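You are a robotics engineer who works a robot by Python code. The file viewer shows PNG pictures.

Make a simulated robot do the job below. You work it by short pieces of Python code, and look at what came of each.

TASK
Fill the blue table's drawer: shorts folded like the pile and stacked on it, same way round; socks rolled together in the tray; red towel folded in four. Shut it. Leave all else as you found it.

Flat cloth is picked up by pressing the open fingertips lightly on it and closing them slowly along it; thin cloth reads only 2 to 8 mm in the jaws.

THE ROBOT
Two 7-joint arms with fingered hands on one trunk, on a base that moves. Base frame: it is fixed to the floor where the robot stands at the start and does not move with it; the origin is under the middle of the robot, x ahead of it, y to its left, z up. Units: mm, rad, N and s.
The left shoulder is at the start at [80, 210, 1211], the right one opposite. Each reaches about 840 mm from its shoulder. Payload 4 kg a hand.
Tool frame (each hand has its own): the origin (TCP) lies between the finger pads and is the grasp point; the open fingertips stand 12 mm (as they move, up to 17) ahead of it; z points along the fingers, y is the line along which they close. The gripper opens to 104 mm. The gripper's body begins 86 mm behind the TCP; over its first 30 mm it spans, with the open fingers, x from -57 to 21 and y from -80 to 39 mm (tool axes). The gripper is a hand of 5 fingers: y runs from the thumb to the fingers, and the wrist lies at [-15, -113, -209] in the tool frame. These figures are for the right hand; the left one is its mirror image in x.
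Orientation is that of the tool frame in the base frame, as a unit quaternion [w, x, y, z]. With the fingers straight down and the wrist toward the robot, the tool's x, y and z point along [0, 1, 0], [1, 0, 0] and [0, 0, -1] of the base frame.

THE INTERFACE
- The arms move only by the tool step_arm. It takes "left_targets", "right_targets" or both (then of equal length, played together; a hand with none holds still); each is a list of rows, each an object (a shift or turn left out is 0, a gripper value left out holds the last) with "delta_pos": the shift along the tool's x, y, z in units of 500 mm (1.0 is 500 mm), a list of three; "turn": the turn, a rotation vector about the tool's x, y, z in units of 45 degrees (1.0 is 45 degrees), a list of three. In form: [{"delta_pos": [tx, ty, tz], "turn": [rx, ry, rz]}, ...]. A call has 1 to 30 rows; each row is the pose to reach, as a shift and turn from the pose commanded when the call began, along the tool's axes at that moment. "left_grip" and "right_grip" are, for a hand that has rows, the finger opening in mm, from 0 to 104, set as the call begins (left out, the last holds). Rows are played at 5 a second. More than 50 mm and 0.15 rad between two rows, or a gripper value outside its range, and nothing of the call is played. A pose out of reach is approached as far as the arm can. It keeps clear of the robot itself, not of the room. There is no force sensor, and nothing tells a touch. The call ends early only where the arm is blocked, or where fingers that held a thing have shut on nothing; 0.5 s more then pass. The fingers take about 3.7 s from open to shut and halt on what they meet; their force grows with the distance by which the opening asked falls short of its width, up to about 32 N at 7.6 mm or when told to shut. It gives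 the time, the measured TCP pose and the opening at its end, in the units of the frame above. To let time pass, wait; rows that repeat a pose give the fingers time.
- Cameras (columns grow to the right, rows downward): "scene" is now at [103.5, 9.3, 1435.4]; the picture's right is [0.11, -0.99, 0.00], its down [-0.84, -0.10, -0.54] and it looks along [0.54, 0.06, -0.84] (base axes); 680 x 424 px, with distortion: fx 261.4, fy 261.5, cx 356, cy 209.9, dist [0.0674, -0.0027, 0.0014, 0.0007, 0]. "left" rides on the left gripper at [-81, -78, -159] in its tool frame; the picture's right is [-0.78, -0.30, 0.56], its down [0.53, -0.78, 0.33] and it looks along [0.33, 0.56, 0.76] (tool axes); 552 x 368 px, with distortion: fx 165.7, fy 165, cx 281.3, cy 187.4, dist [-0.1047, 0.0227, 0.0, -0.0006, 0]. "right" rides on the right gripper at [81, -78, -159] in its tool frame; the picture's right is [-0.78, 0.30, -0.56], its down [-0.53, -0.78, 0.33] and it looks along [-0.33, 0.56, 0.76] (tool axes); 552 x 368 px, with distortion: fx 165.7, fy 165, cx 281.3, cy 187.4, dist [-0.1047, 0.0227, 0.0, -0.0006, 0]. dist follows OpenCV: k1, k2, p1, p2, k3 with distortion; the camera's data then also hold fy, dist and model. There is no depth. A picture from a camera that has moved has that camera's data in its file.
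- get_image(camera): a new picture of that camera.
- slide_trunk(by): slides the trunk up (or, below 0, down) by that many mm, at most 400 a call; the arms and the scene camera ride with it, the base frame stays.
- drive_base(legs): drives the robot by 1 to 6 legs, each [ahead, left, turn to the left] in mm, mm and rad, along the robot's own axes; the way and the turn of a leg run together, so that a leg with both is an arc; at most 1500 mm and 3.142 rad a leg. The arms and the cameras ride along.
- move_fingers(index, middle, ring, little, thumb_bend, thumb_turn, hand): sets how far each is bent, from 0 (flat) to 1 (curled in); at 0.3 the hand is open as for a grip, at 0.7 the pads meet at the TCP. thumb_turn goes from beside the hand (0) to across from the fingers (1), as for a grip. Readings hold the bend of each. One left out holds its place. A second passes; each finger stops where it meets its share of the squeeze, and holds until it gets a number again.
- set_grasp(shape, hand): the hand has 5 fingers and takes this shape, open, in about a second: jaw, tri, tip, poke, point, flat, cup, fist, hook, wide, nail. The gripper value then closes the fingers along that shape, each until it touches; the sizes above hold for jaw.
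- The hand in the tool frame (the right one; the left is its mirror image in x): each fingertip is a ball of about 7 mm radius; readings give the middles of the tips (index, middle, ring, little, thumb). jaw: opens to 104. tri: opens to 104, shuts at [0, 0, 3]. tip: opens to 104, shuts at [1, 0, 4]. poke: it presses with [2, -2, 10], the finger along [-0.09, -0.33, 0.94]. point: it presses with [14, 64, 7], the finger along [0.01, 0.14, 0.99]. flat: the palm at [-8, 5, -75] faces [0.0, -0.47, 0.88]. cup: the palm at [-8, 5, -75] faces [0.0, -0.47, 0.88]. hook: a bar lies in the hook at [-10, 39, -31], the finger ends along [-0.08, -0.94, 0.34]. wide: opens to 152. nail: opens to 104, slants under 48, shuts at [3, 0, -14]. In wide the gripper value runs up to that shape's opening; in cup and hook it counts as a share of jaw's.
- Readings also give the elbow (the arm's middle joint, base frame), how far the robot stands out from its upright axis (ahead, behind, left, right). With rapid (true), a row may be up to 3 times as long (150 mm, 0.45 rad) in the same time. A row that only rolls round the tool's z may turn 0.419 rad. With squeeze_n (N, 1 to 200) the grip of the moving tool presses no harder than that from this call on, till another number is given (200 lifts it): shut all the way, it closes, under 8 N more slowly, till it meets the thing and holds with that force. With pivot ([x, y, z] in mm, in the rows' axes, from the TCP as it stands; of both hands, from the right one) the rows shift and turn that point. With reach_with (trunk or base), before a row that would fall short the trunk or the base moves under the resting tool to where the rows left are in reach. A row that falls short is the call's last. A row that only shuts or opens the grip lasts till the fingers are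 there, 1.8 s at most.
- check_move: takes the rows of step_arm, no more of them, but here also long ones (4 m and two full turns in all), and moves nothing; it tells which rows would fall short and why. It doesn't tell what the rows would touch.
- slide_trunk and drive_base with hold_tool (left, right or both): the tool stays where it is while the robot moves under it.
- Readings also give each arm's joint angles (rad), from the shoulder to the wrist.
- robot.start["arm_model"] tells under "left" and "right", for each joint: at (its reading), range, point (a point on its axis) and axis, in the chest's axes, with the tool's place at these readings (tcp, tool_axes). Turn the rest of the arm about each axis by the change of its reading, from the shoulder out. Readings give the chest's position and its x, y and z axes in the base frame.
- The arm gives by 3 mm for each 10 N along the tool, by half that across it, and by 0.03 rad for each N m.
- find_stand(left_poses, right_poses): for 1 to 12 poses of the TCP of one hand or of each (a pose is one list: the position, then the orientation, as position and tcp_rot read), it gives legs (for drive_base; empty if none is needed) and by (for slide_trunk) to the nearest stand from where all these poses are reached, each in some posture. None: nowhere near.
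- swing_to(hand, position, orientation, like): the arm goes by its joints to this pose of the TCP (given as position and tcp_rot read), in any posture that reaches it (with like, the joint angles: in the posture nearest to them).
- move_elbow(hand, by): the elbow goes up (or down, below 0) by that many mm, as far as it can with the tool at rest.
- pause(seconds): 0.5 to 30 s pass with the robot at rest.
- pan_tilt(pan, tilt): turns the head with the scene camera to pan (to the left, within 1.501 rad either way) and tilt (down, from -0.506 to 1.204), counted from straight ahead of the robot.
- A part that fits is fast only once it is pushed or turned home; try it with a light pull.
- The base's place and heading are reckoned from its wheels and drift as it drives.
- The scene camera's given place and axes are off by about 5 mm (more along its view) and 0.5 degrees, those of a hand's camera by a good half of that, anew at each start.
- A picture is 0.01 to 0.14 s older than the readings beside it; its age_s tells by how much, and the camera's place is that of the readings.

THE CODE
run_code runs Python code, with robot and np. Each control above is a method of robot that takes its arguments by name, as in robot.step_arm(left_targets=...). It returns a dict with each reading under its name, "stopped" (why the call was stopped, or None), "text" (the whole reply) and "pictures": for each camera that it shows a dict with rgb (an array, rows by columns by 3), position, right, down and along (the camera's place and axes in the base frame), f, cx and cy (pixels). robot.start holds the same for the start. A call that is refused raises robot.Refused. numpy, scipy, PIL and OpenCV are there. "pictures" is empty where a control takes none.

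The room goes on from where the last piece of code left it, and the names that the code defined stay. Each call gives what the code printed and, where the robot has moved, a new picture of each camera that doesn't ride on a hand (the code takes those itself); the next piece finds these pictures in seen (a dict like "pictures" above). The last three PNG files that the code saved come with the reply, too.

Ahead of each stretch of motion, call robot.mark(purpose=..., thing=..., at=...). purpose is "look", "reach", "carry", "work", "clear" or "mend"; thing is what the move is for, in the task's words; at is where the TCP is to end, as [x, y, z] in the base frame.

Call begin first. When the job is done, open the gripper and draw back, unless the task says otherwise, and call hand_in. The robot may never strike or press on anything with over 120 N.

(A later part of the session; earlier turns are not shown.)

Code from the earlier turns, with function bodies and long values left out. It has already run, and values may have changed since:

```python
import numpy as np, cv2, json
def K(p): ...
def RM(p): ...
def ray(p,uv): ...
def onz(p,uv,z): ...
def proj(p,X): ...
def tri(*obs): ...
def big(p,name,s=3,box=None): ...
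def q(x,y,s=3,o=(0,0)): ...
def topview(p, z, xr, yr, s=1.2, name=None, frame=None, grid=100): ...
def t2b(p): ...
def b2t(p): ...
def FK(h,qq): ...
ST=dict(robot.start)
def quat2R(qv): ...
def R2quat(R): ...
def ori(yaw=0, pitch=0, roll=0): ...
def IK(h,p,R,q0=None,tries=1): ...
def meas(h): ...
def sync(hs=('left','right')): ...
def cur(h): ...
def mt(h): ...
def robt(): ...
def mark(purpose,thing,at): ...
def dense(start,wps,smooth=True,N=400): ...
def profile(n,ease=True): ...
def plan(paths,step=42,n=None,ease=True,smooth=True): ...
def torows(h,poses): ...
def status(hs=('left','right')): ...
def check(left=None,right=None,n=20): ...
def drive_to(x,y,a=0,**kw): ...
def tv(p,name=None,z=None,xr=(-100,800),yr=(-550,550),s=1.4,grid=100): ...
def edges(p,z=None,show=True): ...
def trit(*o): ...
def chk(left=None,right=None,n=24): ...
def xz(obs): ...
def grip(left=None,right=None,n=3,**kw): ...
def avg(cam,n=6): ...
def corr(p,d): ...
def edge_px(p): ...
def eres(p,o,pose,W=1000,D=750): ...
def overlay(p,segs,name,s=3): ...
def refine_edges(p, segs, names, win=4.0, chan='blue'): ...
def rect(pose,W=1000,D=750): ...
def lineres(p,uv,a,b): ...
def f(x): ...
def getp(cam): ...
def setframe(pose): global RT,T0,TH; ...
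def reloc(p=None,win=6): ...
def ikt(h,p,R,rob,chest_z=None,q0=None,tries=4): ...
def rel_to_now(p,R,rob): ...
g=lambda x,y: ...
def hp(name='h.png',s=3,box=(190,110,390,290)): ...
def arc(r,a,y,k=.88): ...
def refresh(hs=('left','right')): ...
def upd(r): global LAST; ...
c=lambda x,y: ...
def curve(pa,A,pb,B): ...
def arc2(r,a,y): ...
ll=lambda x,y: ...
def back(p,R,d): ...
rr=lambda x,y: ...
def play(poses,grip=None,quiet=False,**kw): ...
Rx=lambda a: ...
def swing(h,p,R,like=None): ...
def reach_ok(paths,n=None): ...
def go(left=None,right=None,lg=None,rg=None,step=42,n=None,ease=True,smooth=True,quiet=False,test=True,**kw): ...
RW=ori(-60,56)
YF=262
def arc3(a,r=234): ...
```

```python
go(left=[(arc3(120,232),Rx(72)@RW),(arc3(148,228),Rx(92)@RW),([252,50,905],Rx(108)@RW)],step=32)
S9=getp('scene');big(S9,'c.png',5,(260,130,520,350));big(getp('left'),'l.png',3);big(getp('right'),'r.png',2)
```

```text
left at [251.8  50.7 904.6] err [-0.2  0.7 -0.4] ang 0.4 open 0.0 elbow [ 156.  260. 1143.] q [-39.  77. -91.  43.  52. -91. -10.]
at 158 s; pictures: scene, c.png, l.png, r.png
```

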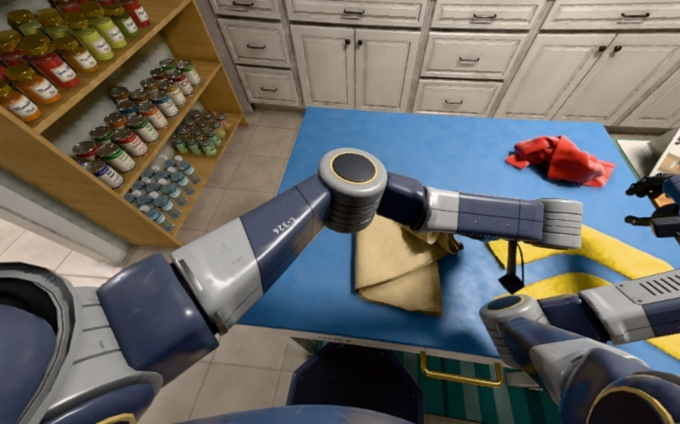

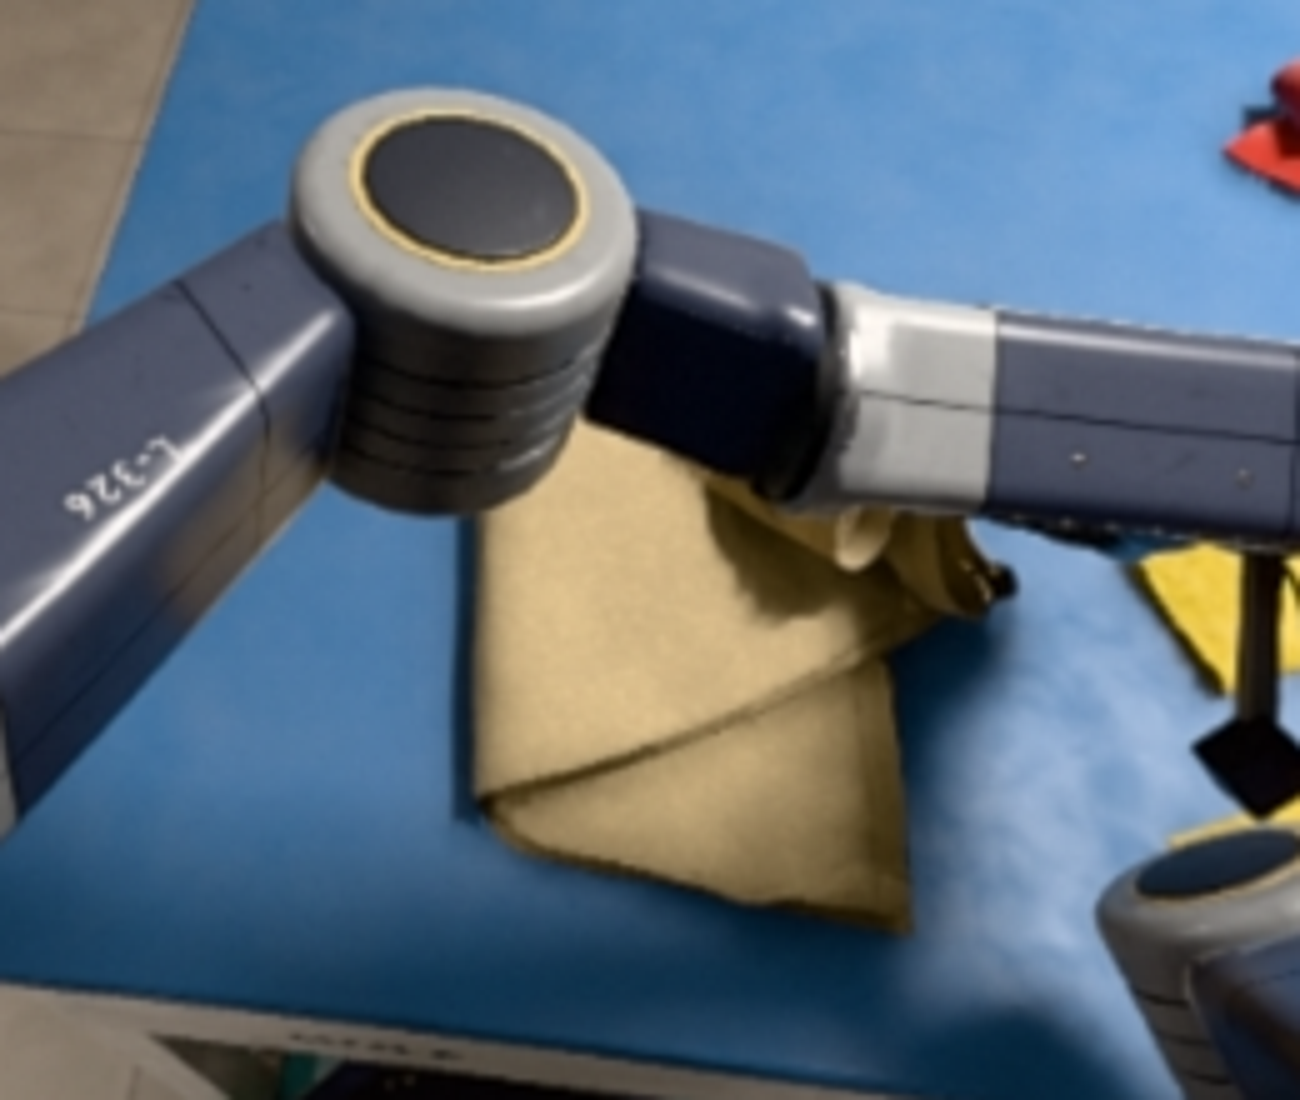

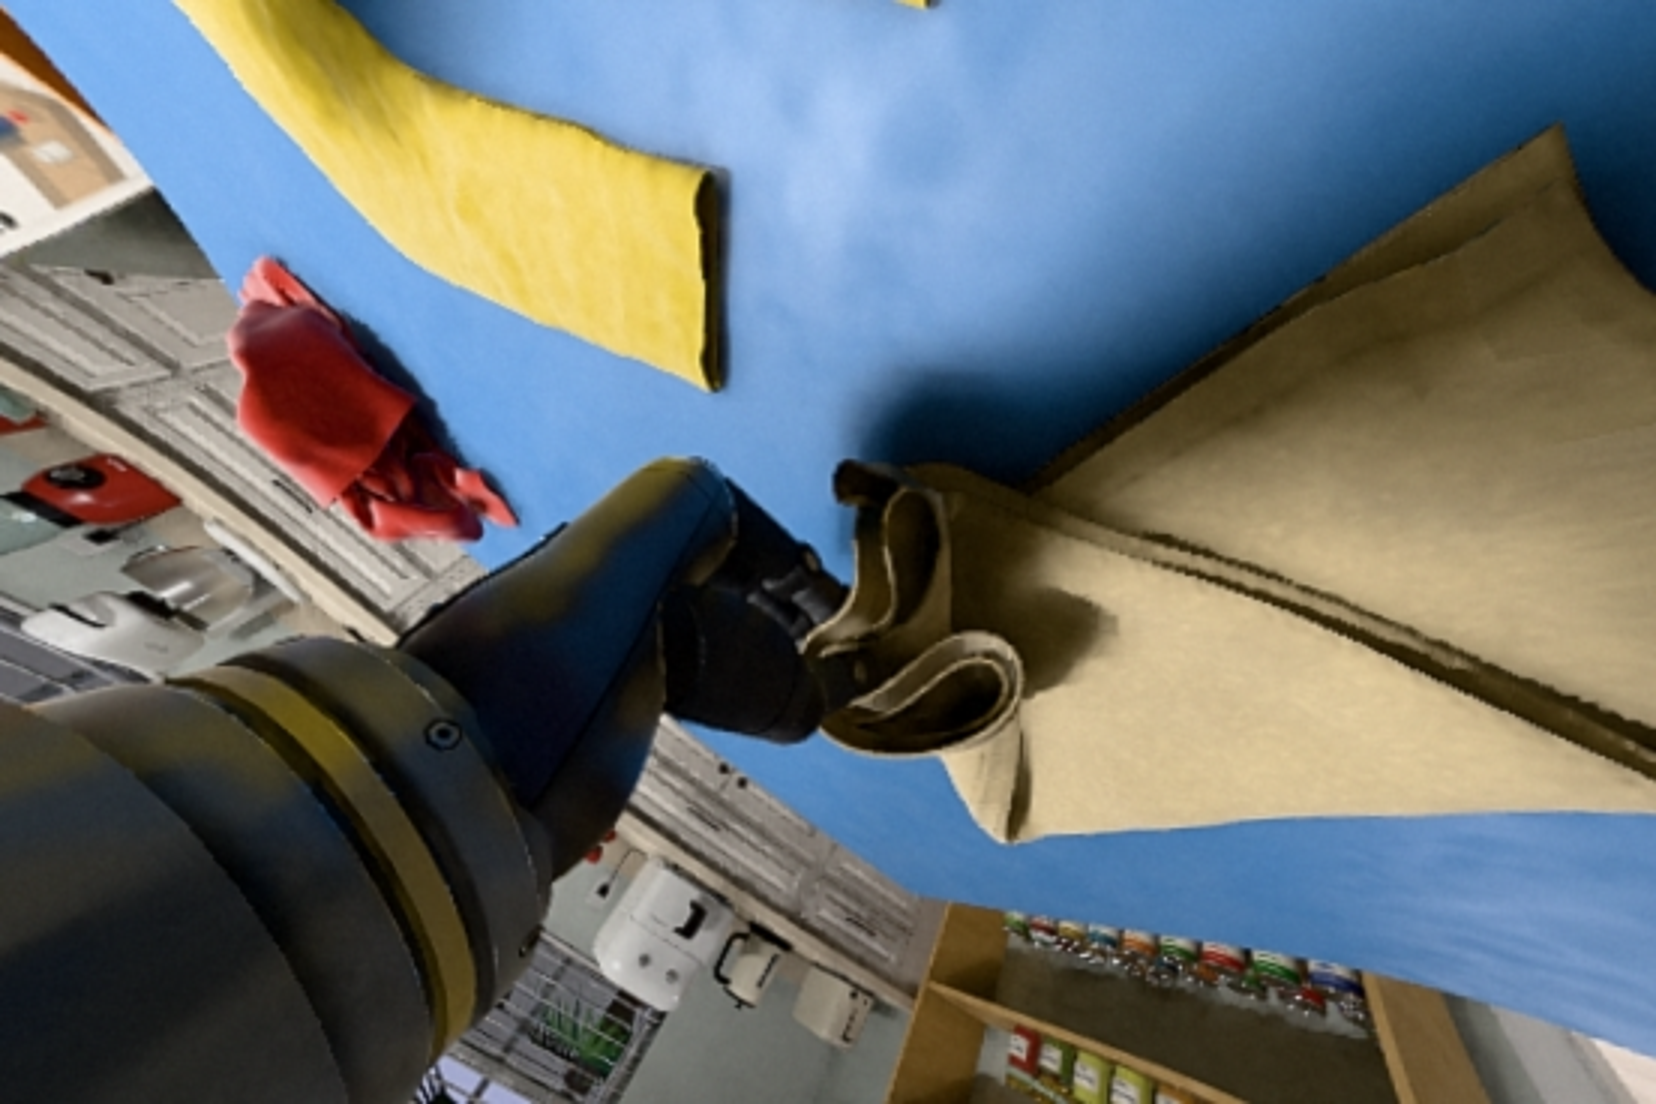

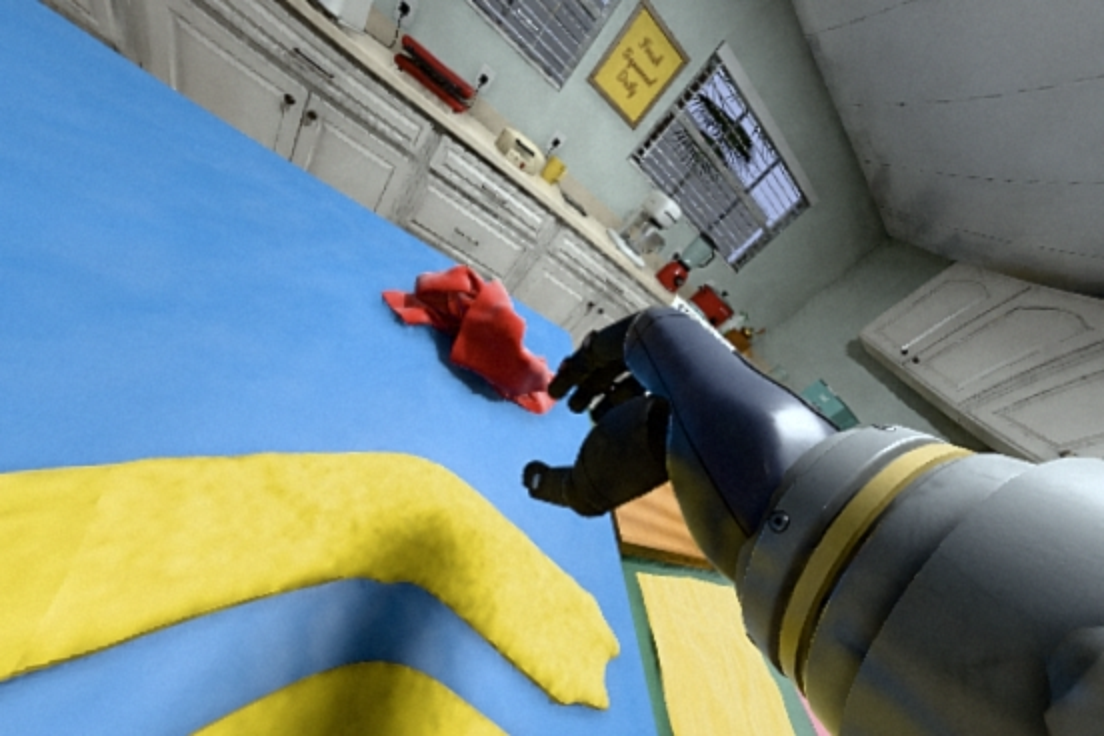

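```python
L9=getp('left')
c=lambda x,y:q(x,y,5,(260,130))
for n,uv,z in (('fold near',(478,790),858),('fold mid',(477,540),858),('hem near',(912,930),846),('hem mid',(890,665),846)): print(n,b2t(onz(S9,c(*uv),z)))
print('ear tip',trit((S9,c(850,568)),(L9,q(985,632))),'near corner',trit((S9,c(1010,590)),(L9,q(845,465))))
print('far kink',b2t(onz(L9,q(1010,840),865)),b2t(onz(L9,q(1400,815),865)))
```

```text
fold near [ 92.  245.4 858. ]
fold mid [215.7 260.1 858. ]
hem near [ 59.3  55.9 846. ]
hem mid [178.3  56.8 846. ]
ear tip (array([213.1,  80.2, 880.4]), [3.2, 3.2]) near corner (array([218.3,   1. , 862.6]), [1.9, 1.9])
far kink [367.  266.9 865. ] [148.8 245.3 865. ]
at 158 s; pictures: none, as the robot has not moved
```

```python
RE=Rx(98)@RW
go(left=[([254,42,890],RE)],step=14,quiet=True)
go(left=[([256,42,889],None)],lg=18,n=3,quiet=True)
go(left=[([305,44,889],None)],step=12)
big(getp('left'),'l.png',3);big(getp('scene'),'c.png',5,(260,130,520,350))
```

```text
left at [304.6  43.3 888.1] err [-0.4 -0.7 -0.9] ang 0.4 open 13.0 elbow [ 169.  284. 1136.] q [-34.  76. -89.  41.  50. -78. -11.]
at 164 s; pictures: scene, l.png, c.png
```

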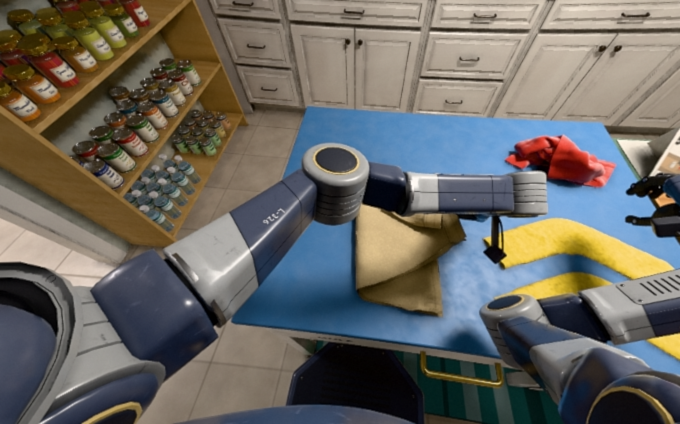

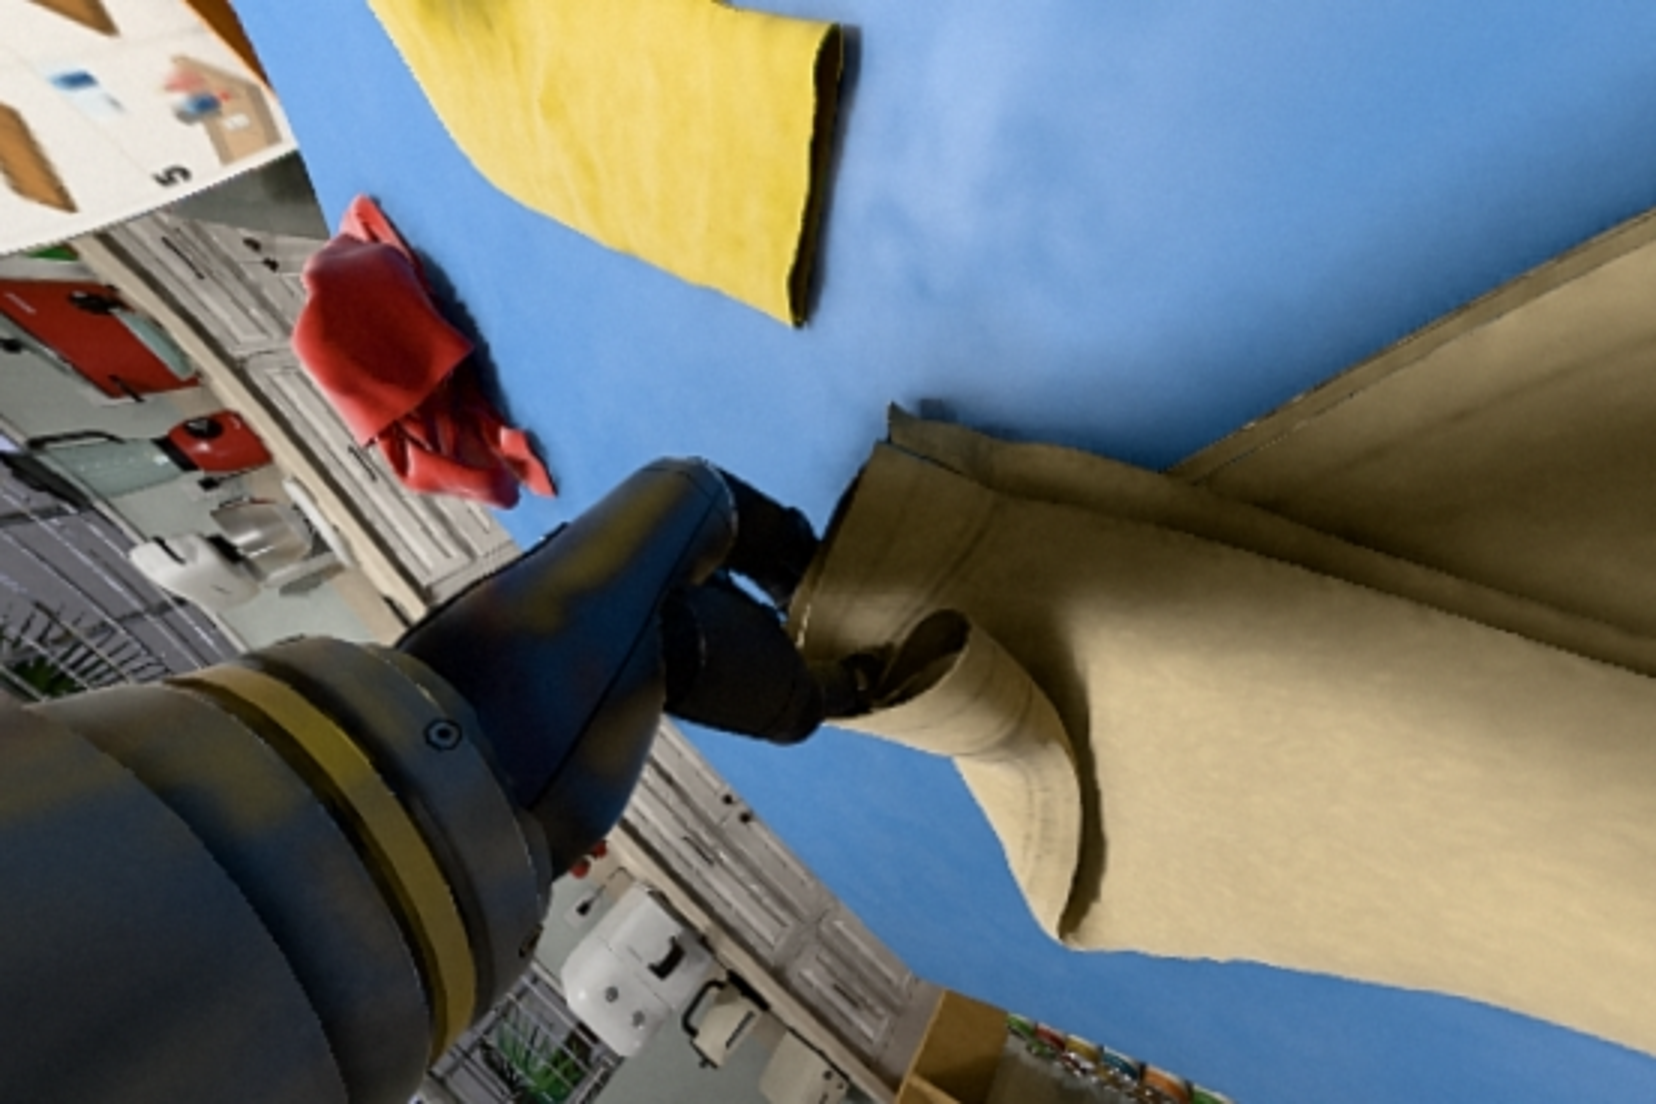

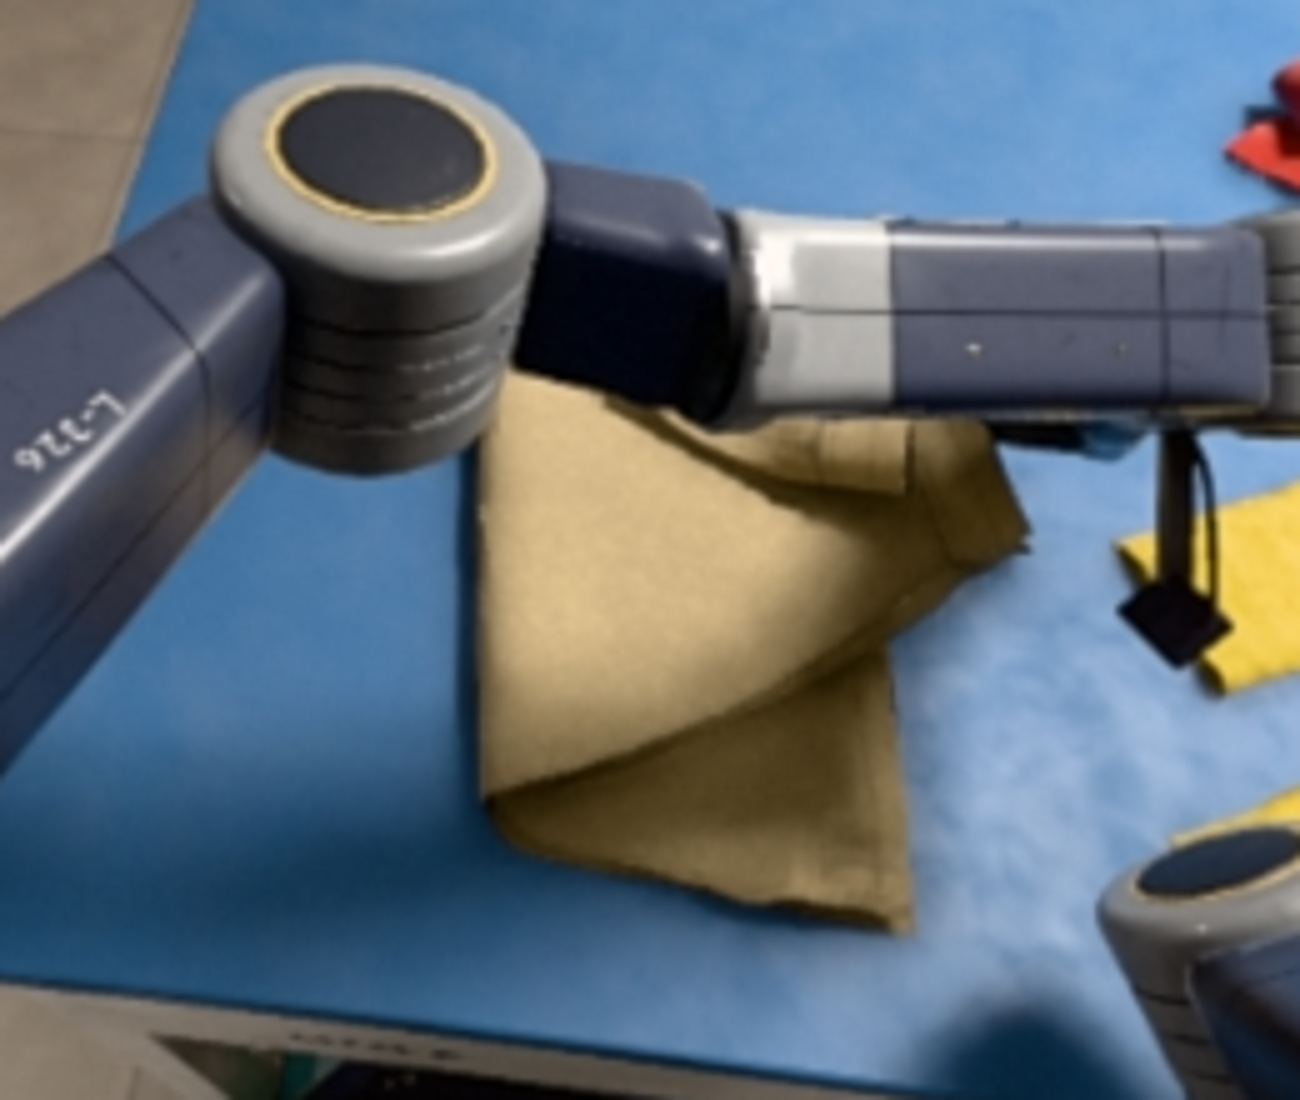

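```python
mark('mend','shorts',[240,38,885])
go(left=[([305,44,891],None)],lg=0,n=4,quiet=True)
go(left=[([270,42,900],None),([236,36,888],None)],step=18,quiet=True)
big(getp('scene'),'c.png',5,(260,130,520,350));big(getp('left'),'l.png',2.5);status(['left'])
```

```text
left at [235.3  35.7 887.4] err [-0.7 -0.3 -0.6] ang 0.3 open 3.8 elbow [ 167.  282. 1132.] q [-34.  75. -91.  53.  49. -85.  -0.]
at 167 s; pictures: scene, c.png, l.png
```

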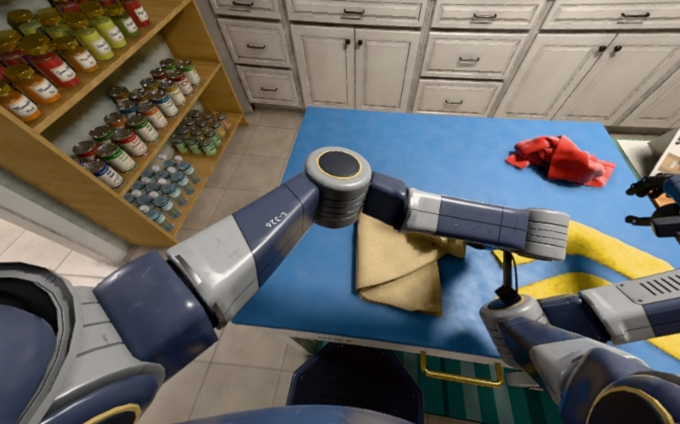

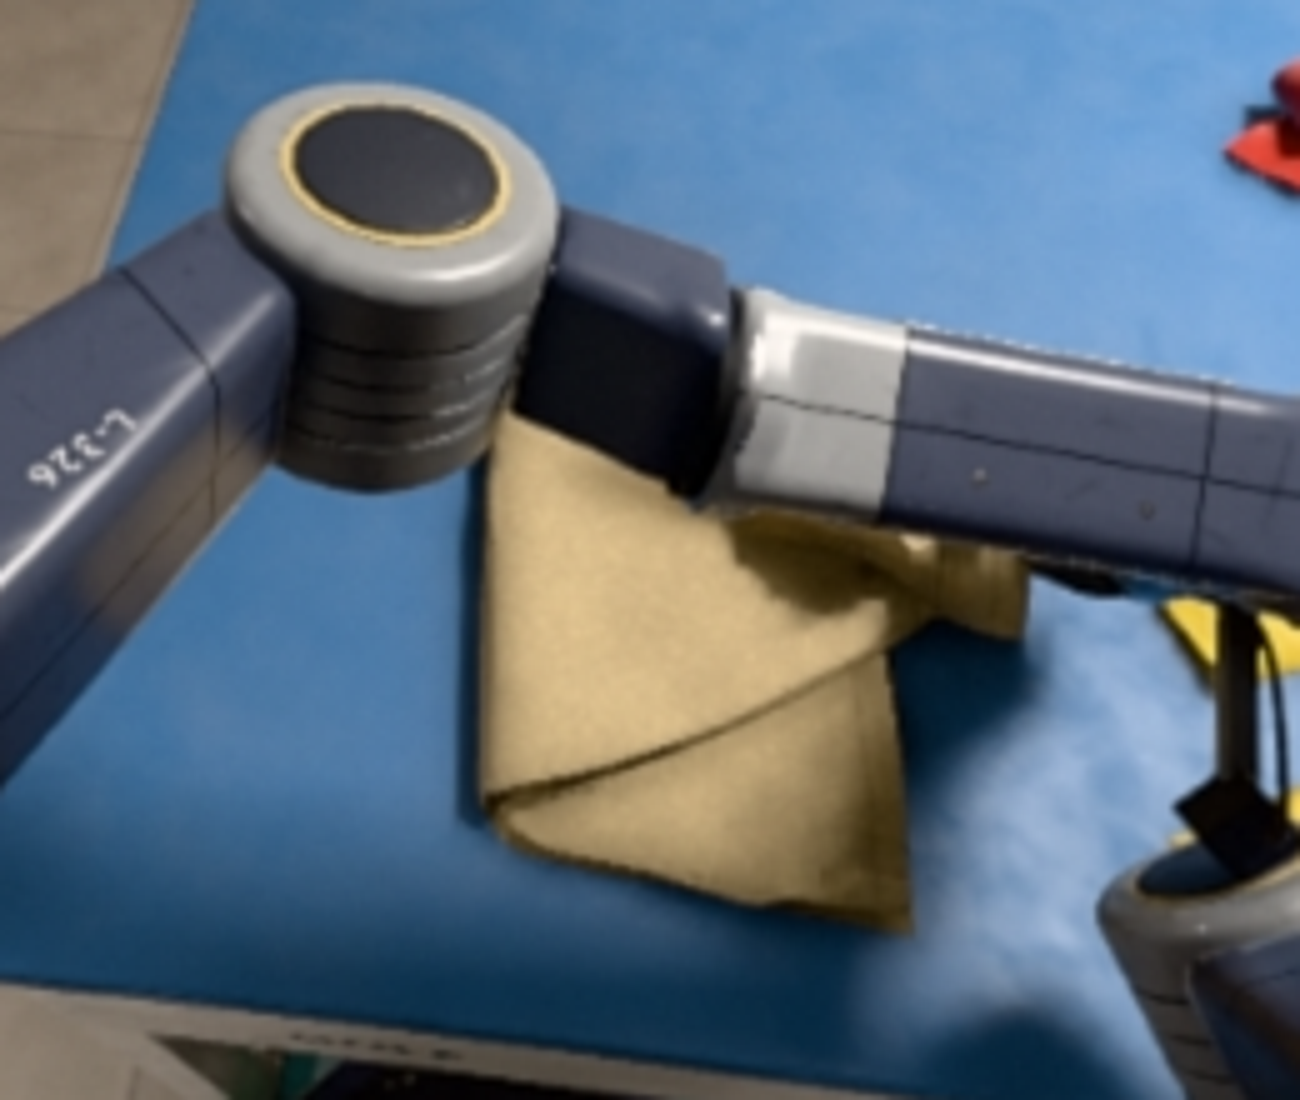

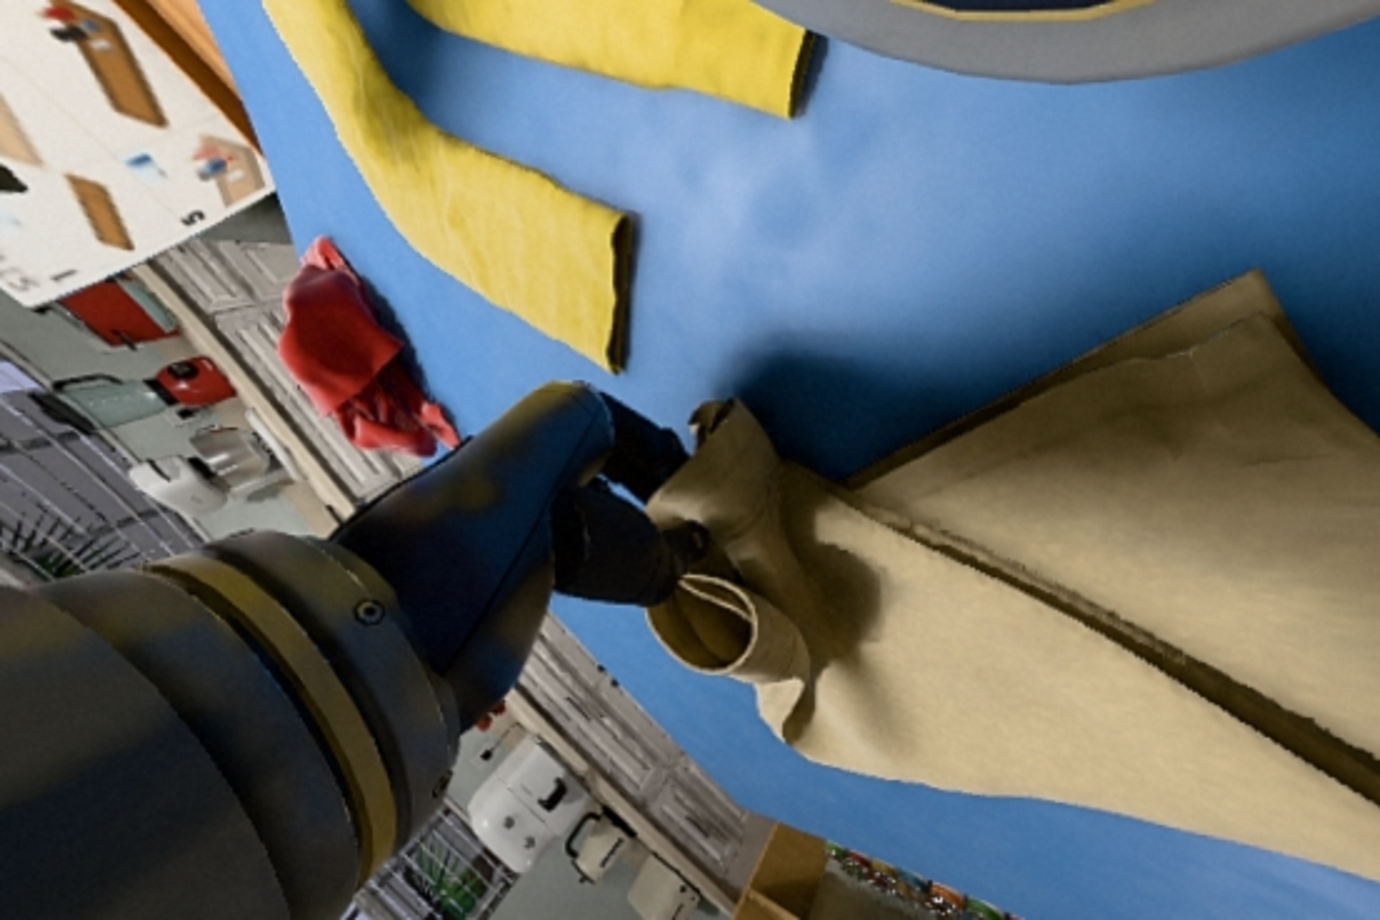

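```python
mark('clear','shorts',[235,-10,930])
go(left=[([236,34,886],None)],lg=30,n=5,quiet=True)
go(left=[([232,5,900],None),([232,-15,935],Rx(88)@RW),([232,60,990],ori(-45,-5)),([215,190,975],ori(-30,10))],step=34)
S9=avg('scene',3);L9=getp('left');big(S9,'c.png',6,(300,150,510,340));big(L9,'l.png',3)
```

```text
left at [215.2 188.4 974.7] err [ 0.2 -1.6 -0.3] ang 0.5 open 28.0 elbow [ 142.  560. 1056.] q [ 26.  59. -88. 121.  25. -82.  58.]
at 173 s; pictures: scene, c.png, l.png
```

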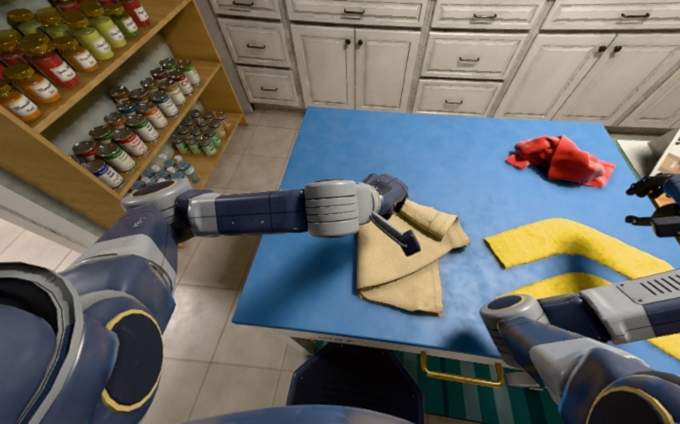

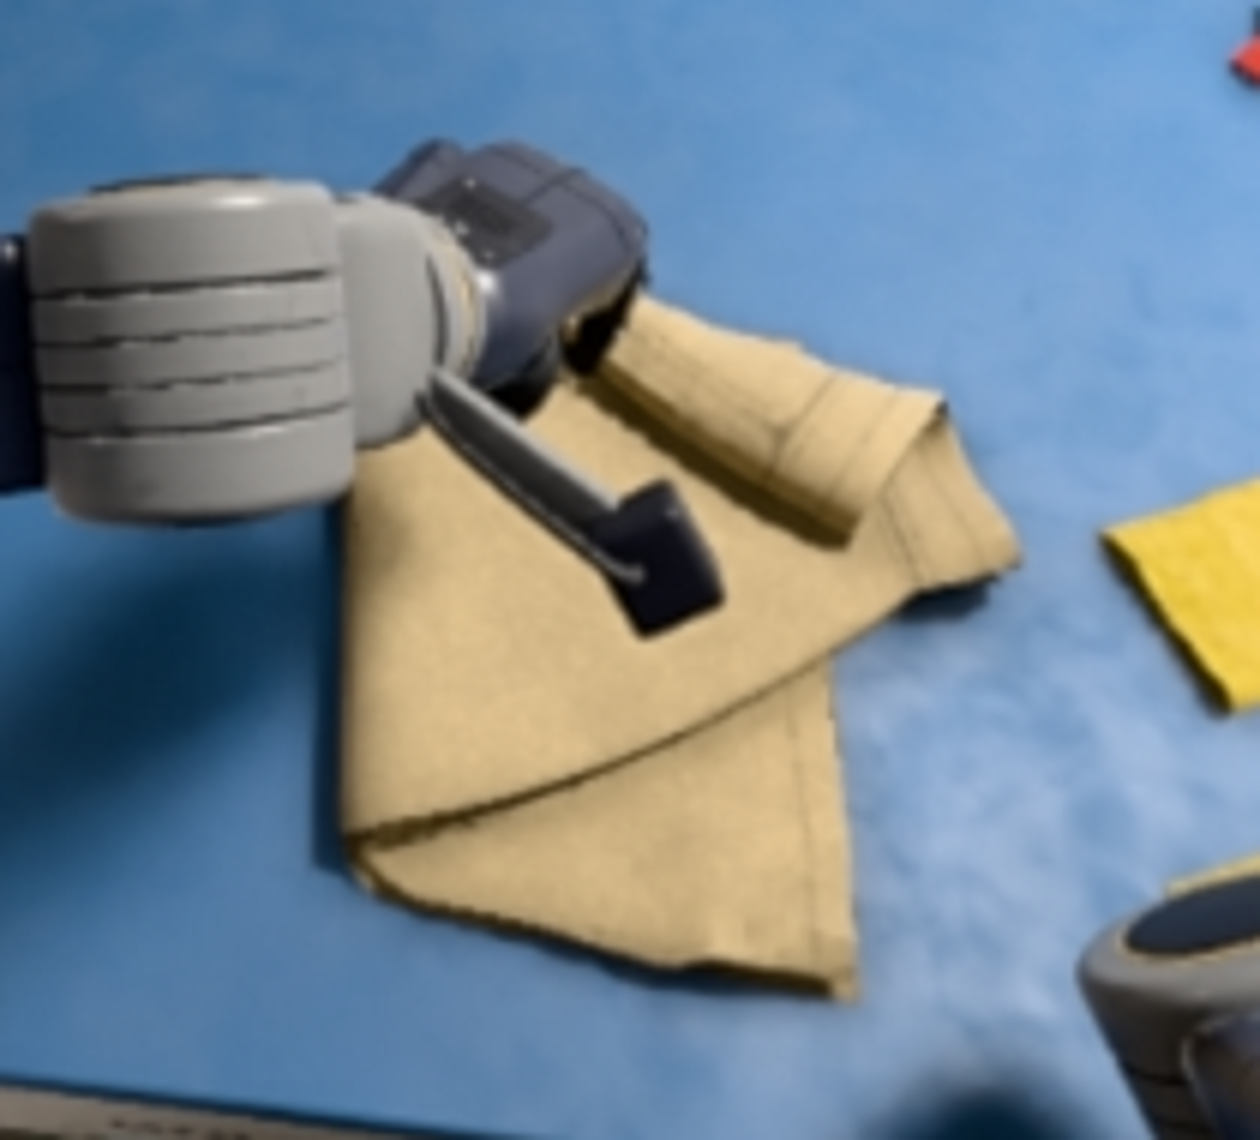

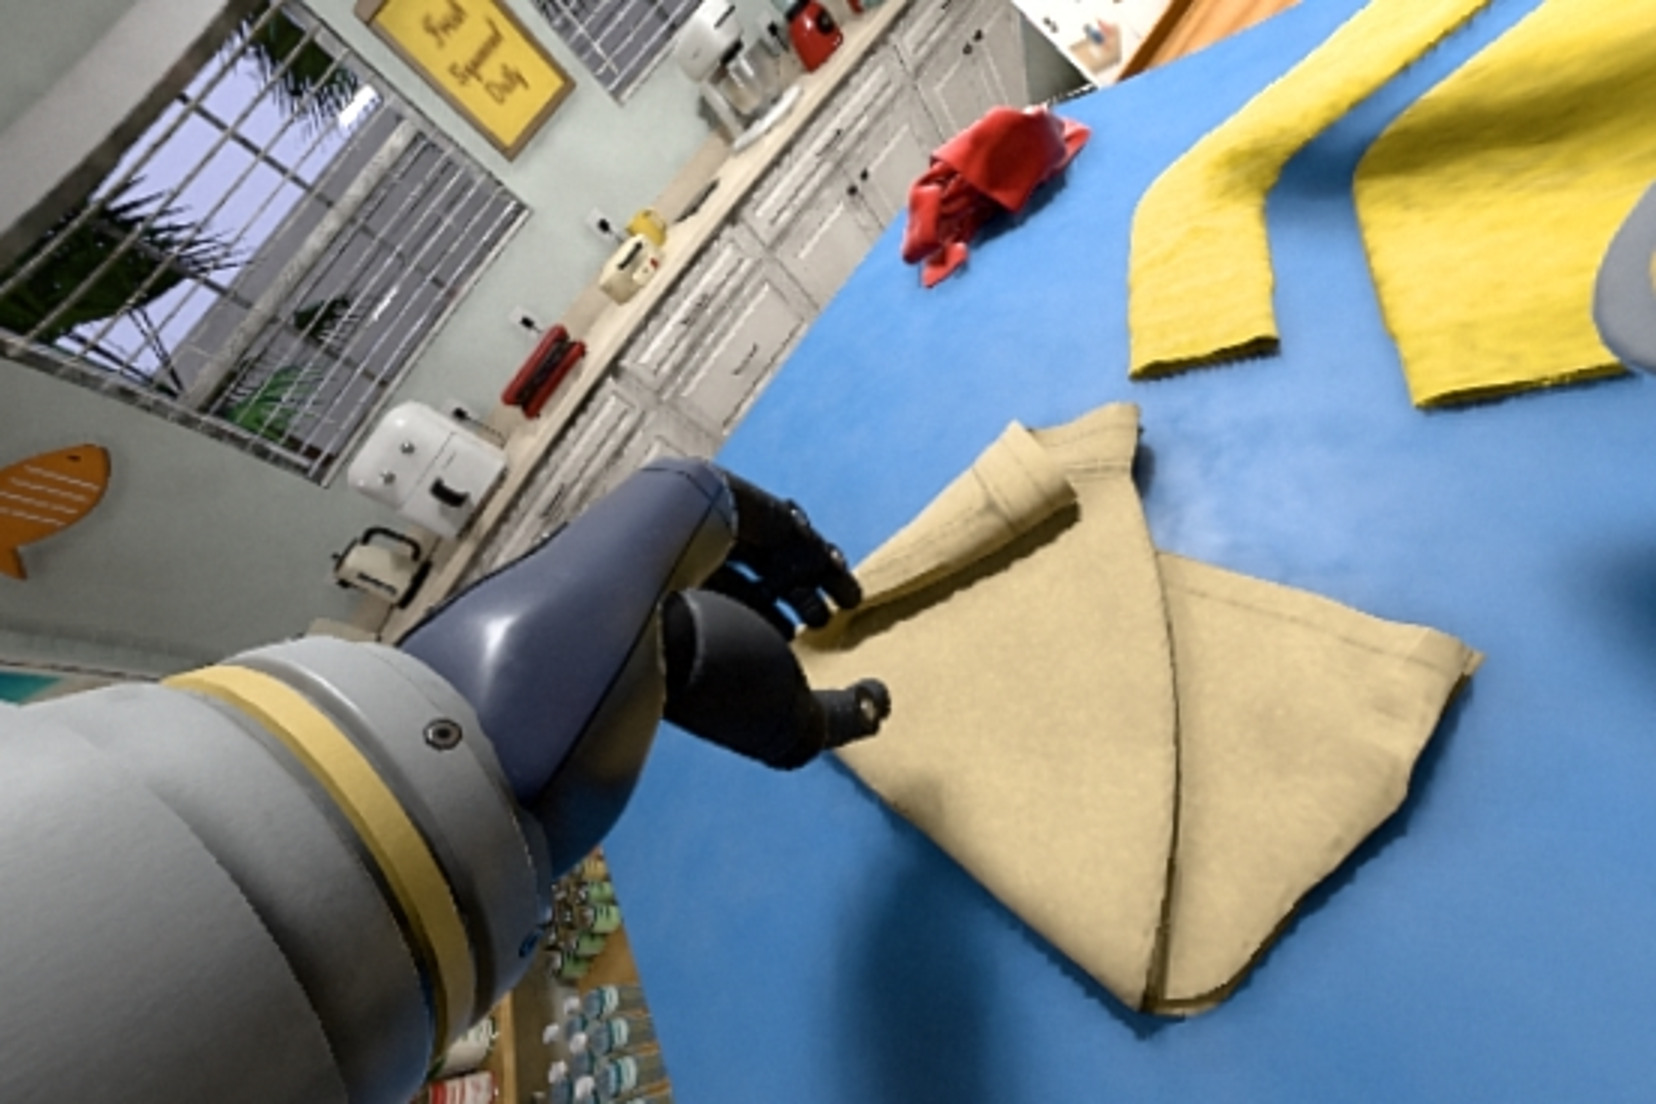

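```python
c=lambda x,y:q(x,y,6,(300,150))
for n,a,b in (('ear tip',(860,518),(1075,490)),('ear seam',(778,470),(1012,530)),('ear base',(940,398),(1015,422)),('seam far',(835,372),(972,465)),('near corner',(1018,552),(1137,405)),('near seam',(920,590),(1133,472)),('fold near',(348,838),(1145,1008)),('hem',(853,997),(1483,655)),('hem x',(832,660),(1160,550))):
    print(n,trit((S9,c(*a)),(L9,q(*b))))
print(b2t(onz(S9,c(600,365),872)),b2t(onz(S9,c(800,345),850)),b2t(onz(S9,c(345,520),860)),b2t(onz(S9,c(880,490),856)))
tv(S9,'t.png',z=865,xr=(0,420),yr=(-120,320),s=2.2,grid=50)
```

```text
ear tip (array([230.3,  51. , 881.6]), [1.7, 1.7])
ear seam (array([268. ,  75.6, 853.8]), [0.7, 0.7])
ear base (array([293.3,  14.5, 882. ]), [0.0, 0.0])
seam far (array([290.9,  60.5, 896.3]), [0.7, 0.7])
near corner (array([219.3,  -5. , 889.7]), [0.5, 0.5])
near seam (array([207. ,  28.4, 875.3]), [0.5, 0.5])
fold near (array([ 89.5, 240.1, 853.3]), [1.1, 1.1])
hem (array([ 59.1,  56.5, 848.1]), [1.7, 1.7])
hem x (array([180.3,  59.4, 858.3]), [0.1, 0.1])
[300.4 153.9 872. ] [336.7  61.7 850. ] [218.7 256.3 860. ] [261.3  33.9 856. ]
at 173 s; pictures: t.png
```

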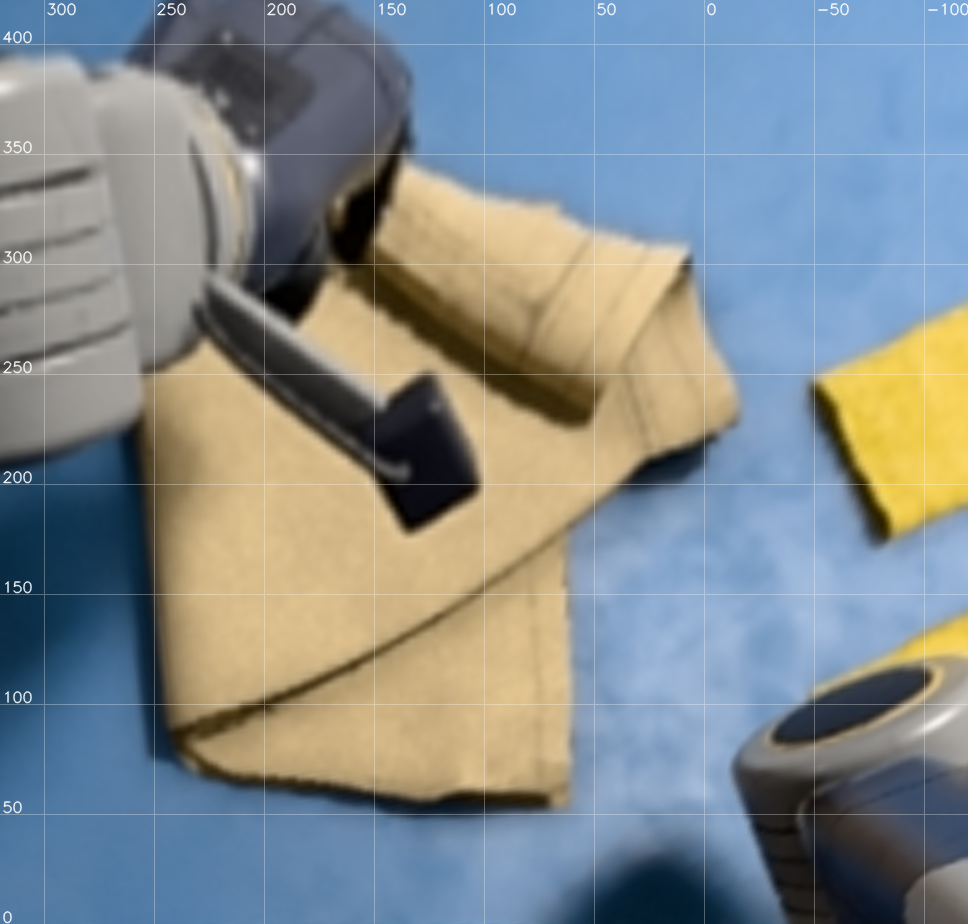

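```python
RE=ori(-30,48);ge=np.array([264,58,882.]);fw=np.array([.866,-.5,0])
mark('mend','shorts',ge)
go(left=[(ge-fw*55+[0,0,22],RE),(ge-fw*35+[0,0,2],RE),(ge,RE)],lg=32,step=26)
big(getp('left'),'h0.png',5,(210,120,400,290))
```

```text
left at [263.3  57.3 880.5] err [-0.7 -0.7 -1.5] ang 0.3 open 30.2 elbow [125. 478. 997.] q [   8.   43. -109.   86.  -49.  -63.  105.]
at 177 s; pictures: scene, h0.png
```

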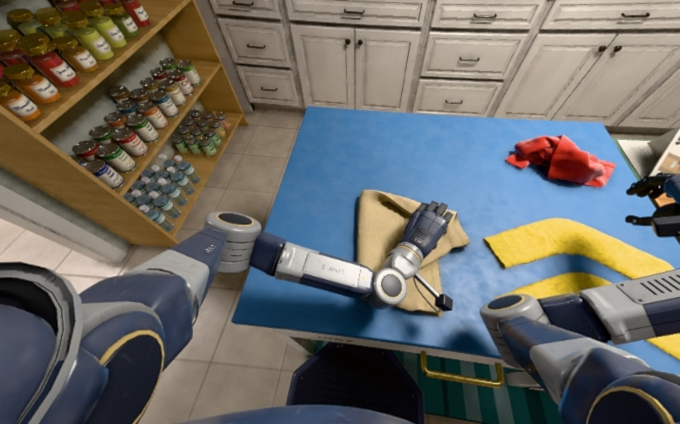

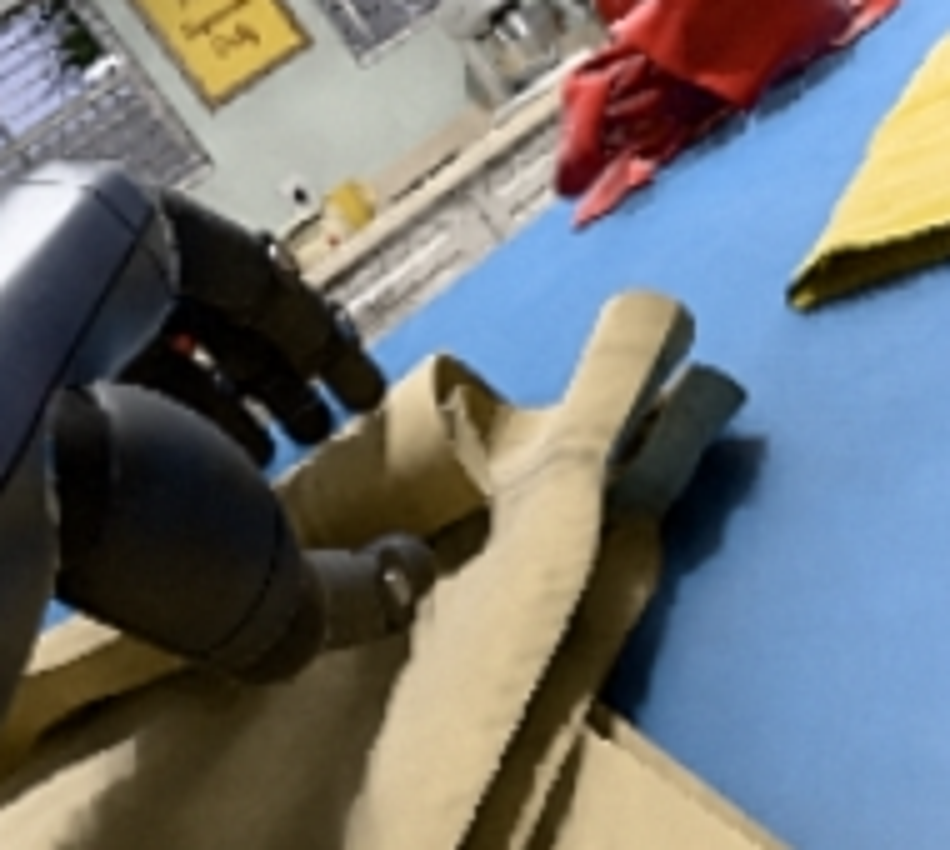

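```python
S9=avg('scene',4);L9=avg('left',3);big(S9,'c.png',10,(350,170,490,280));big(L9,'l.png',8,(240,150,380,270))
```

```text
at 177 s; pictures: c.png, l.png
```

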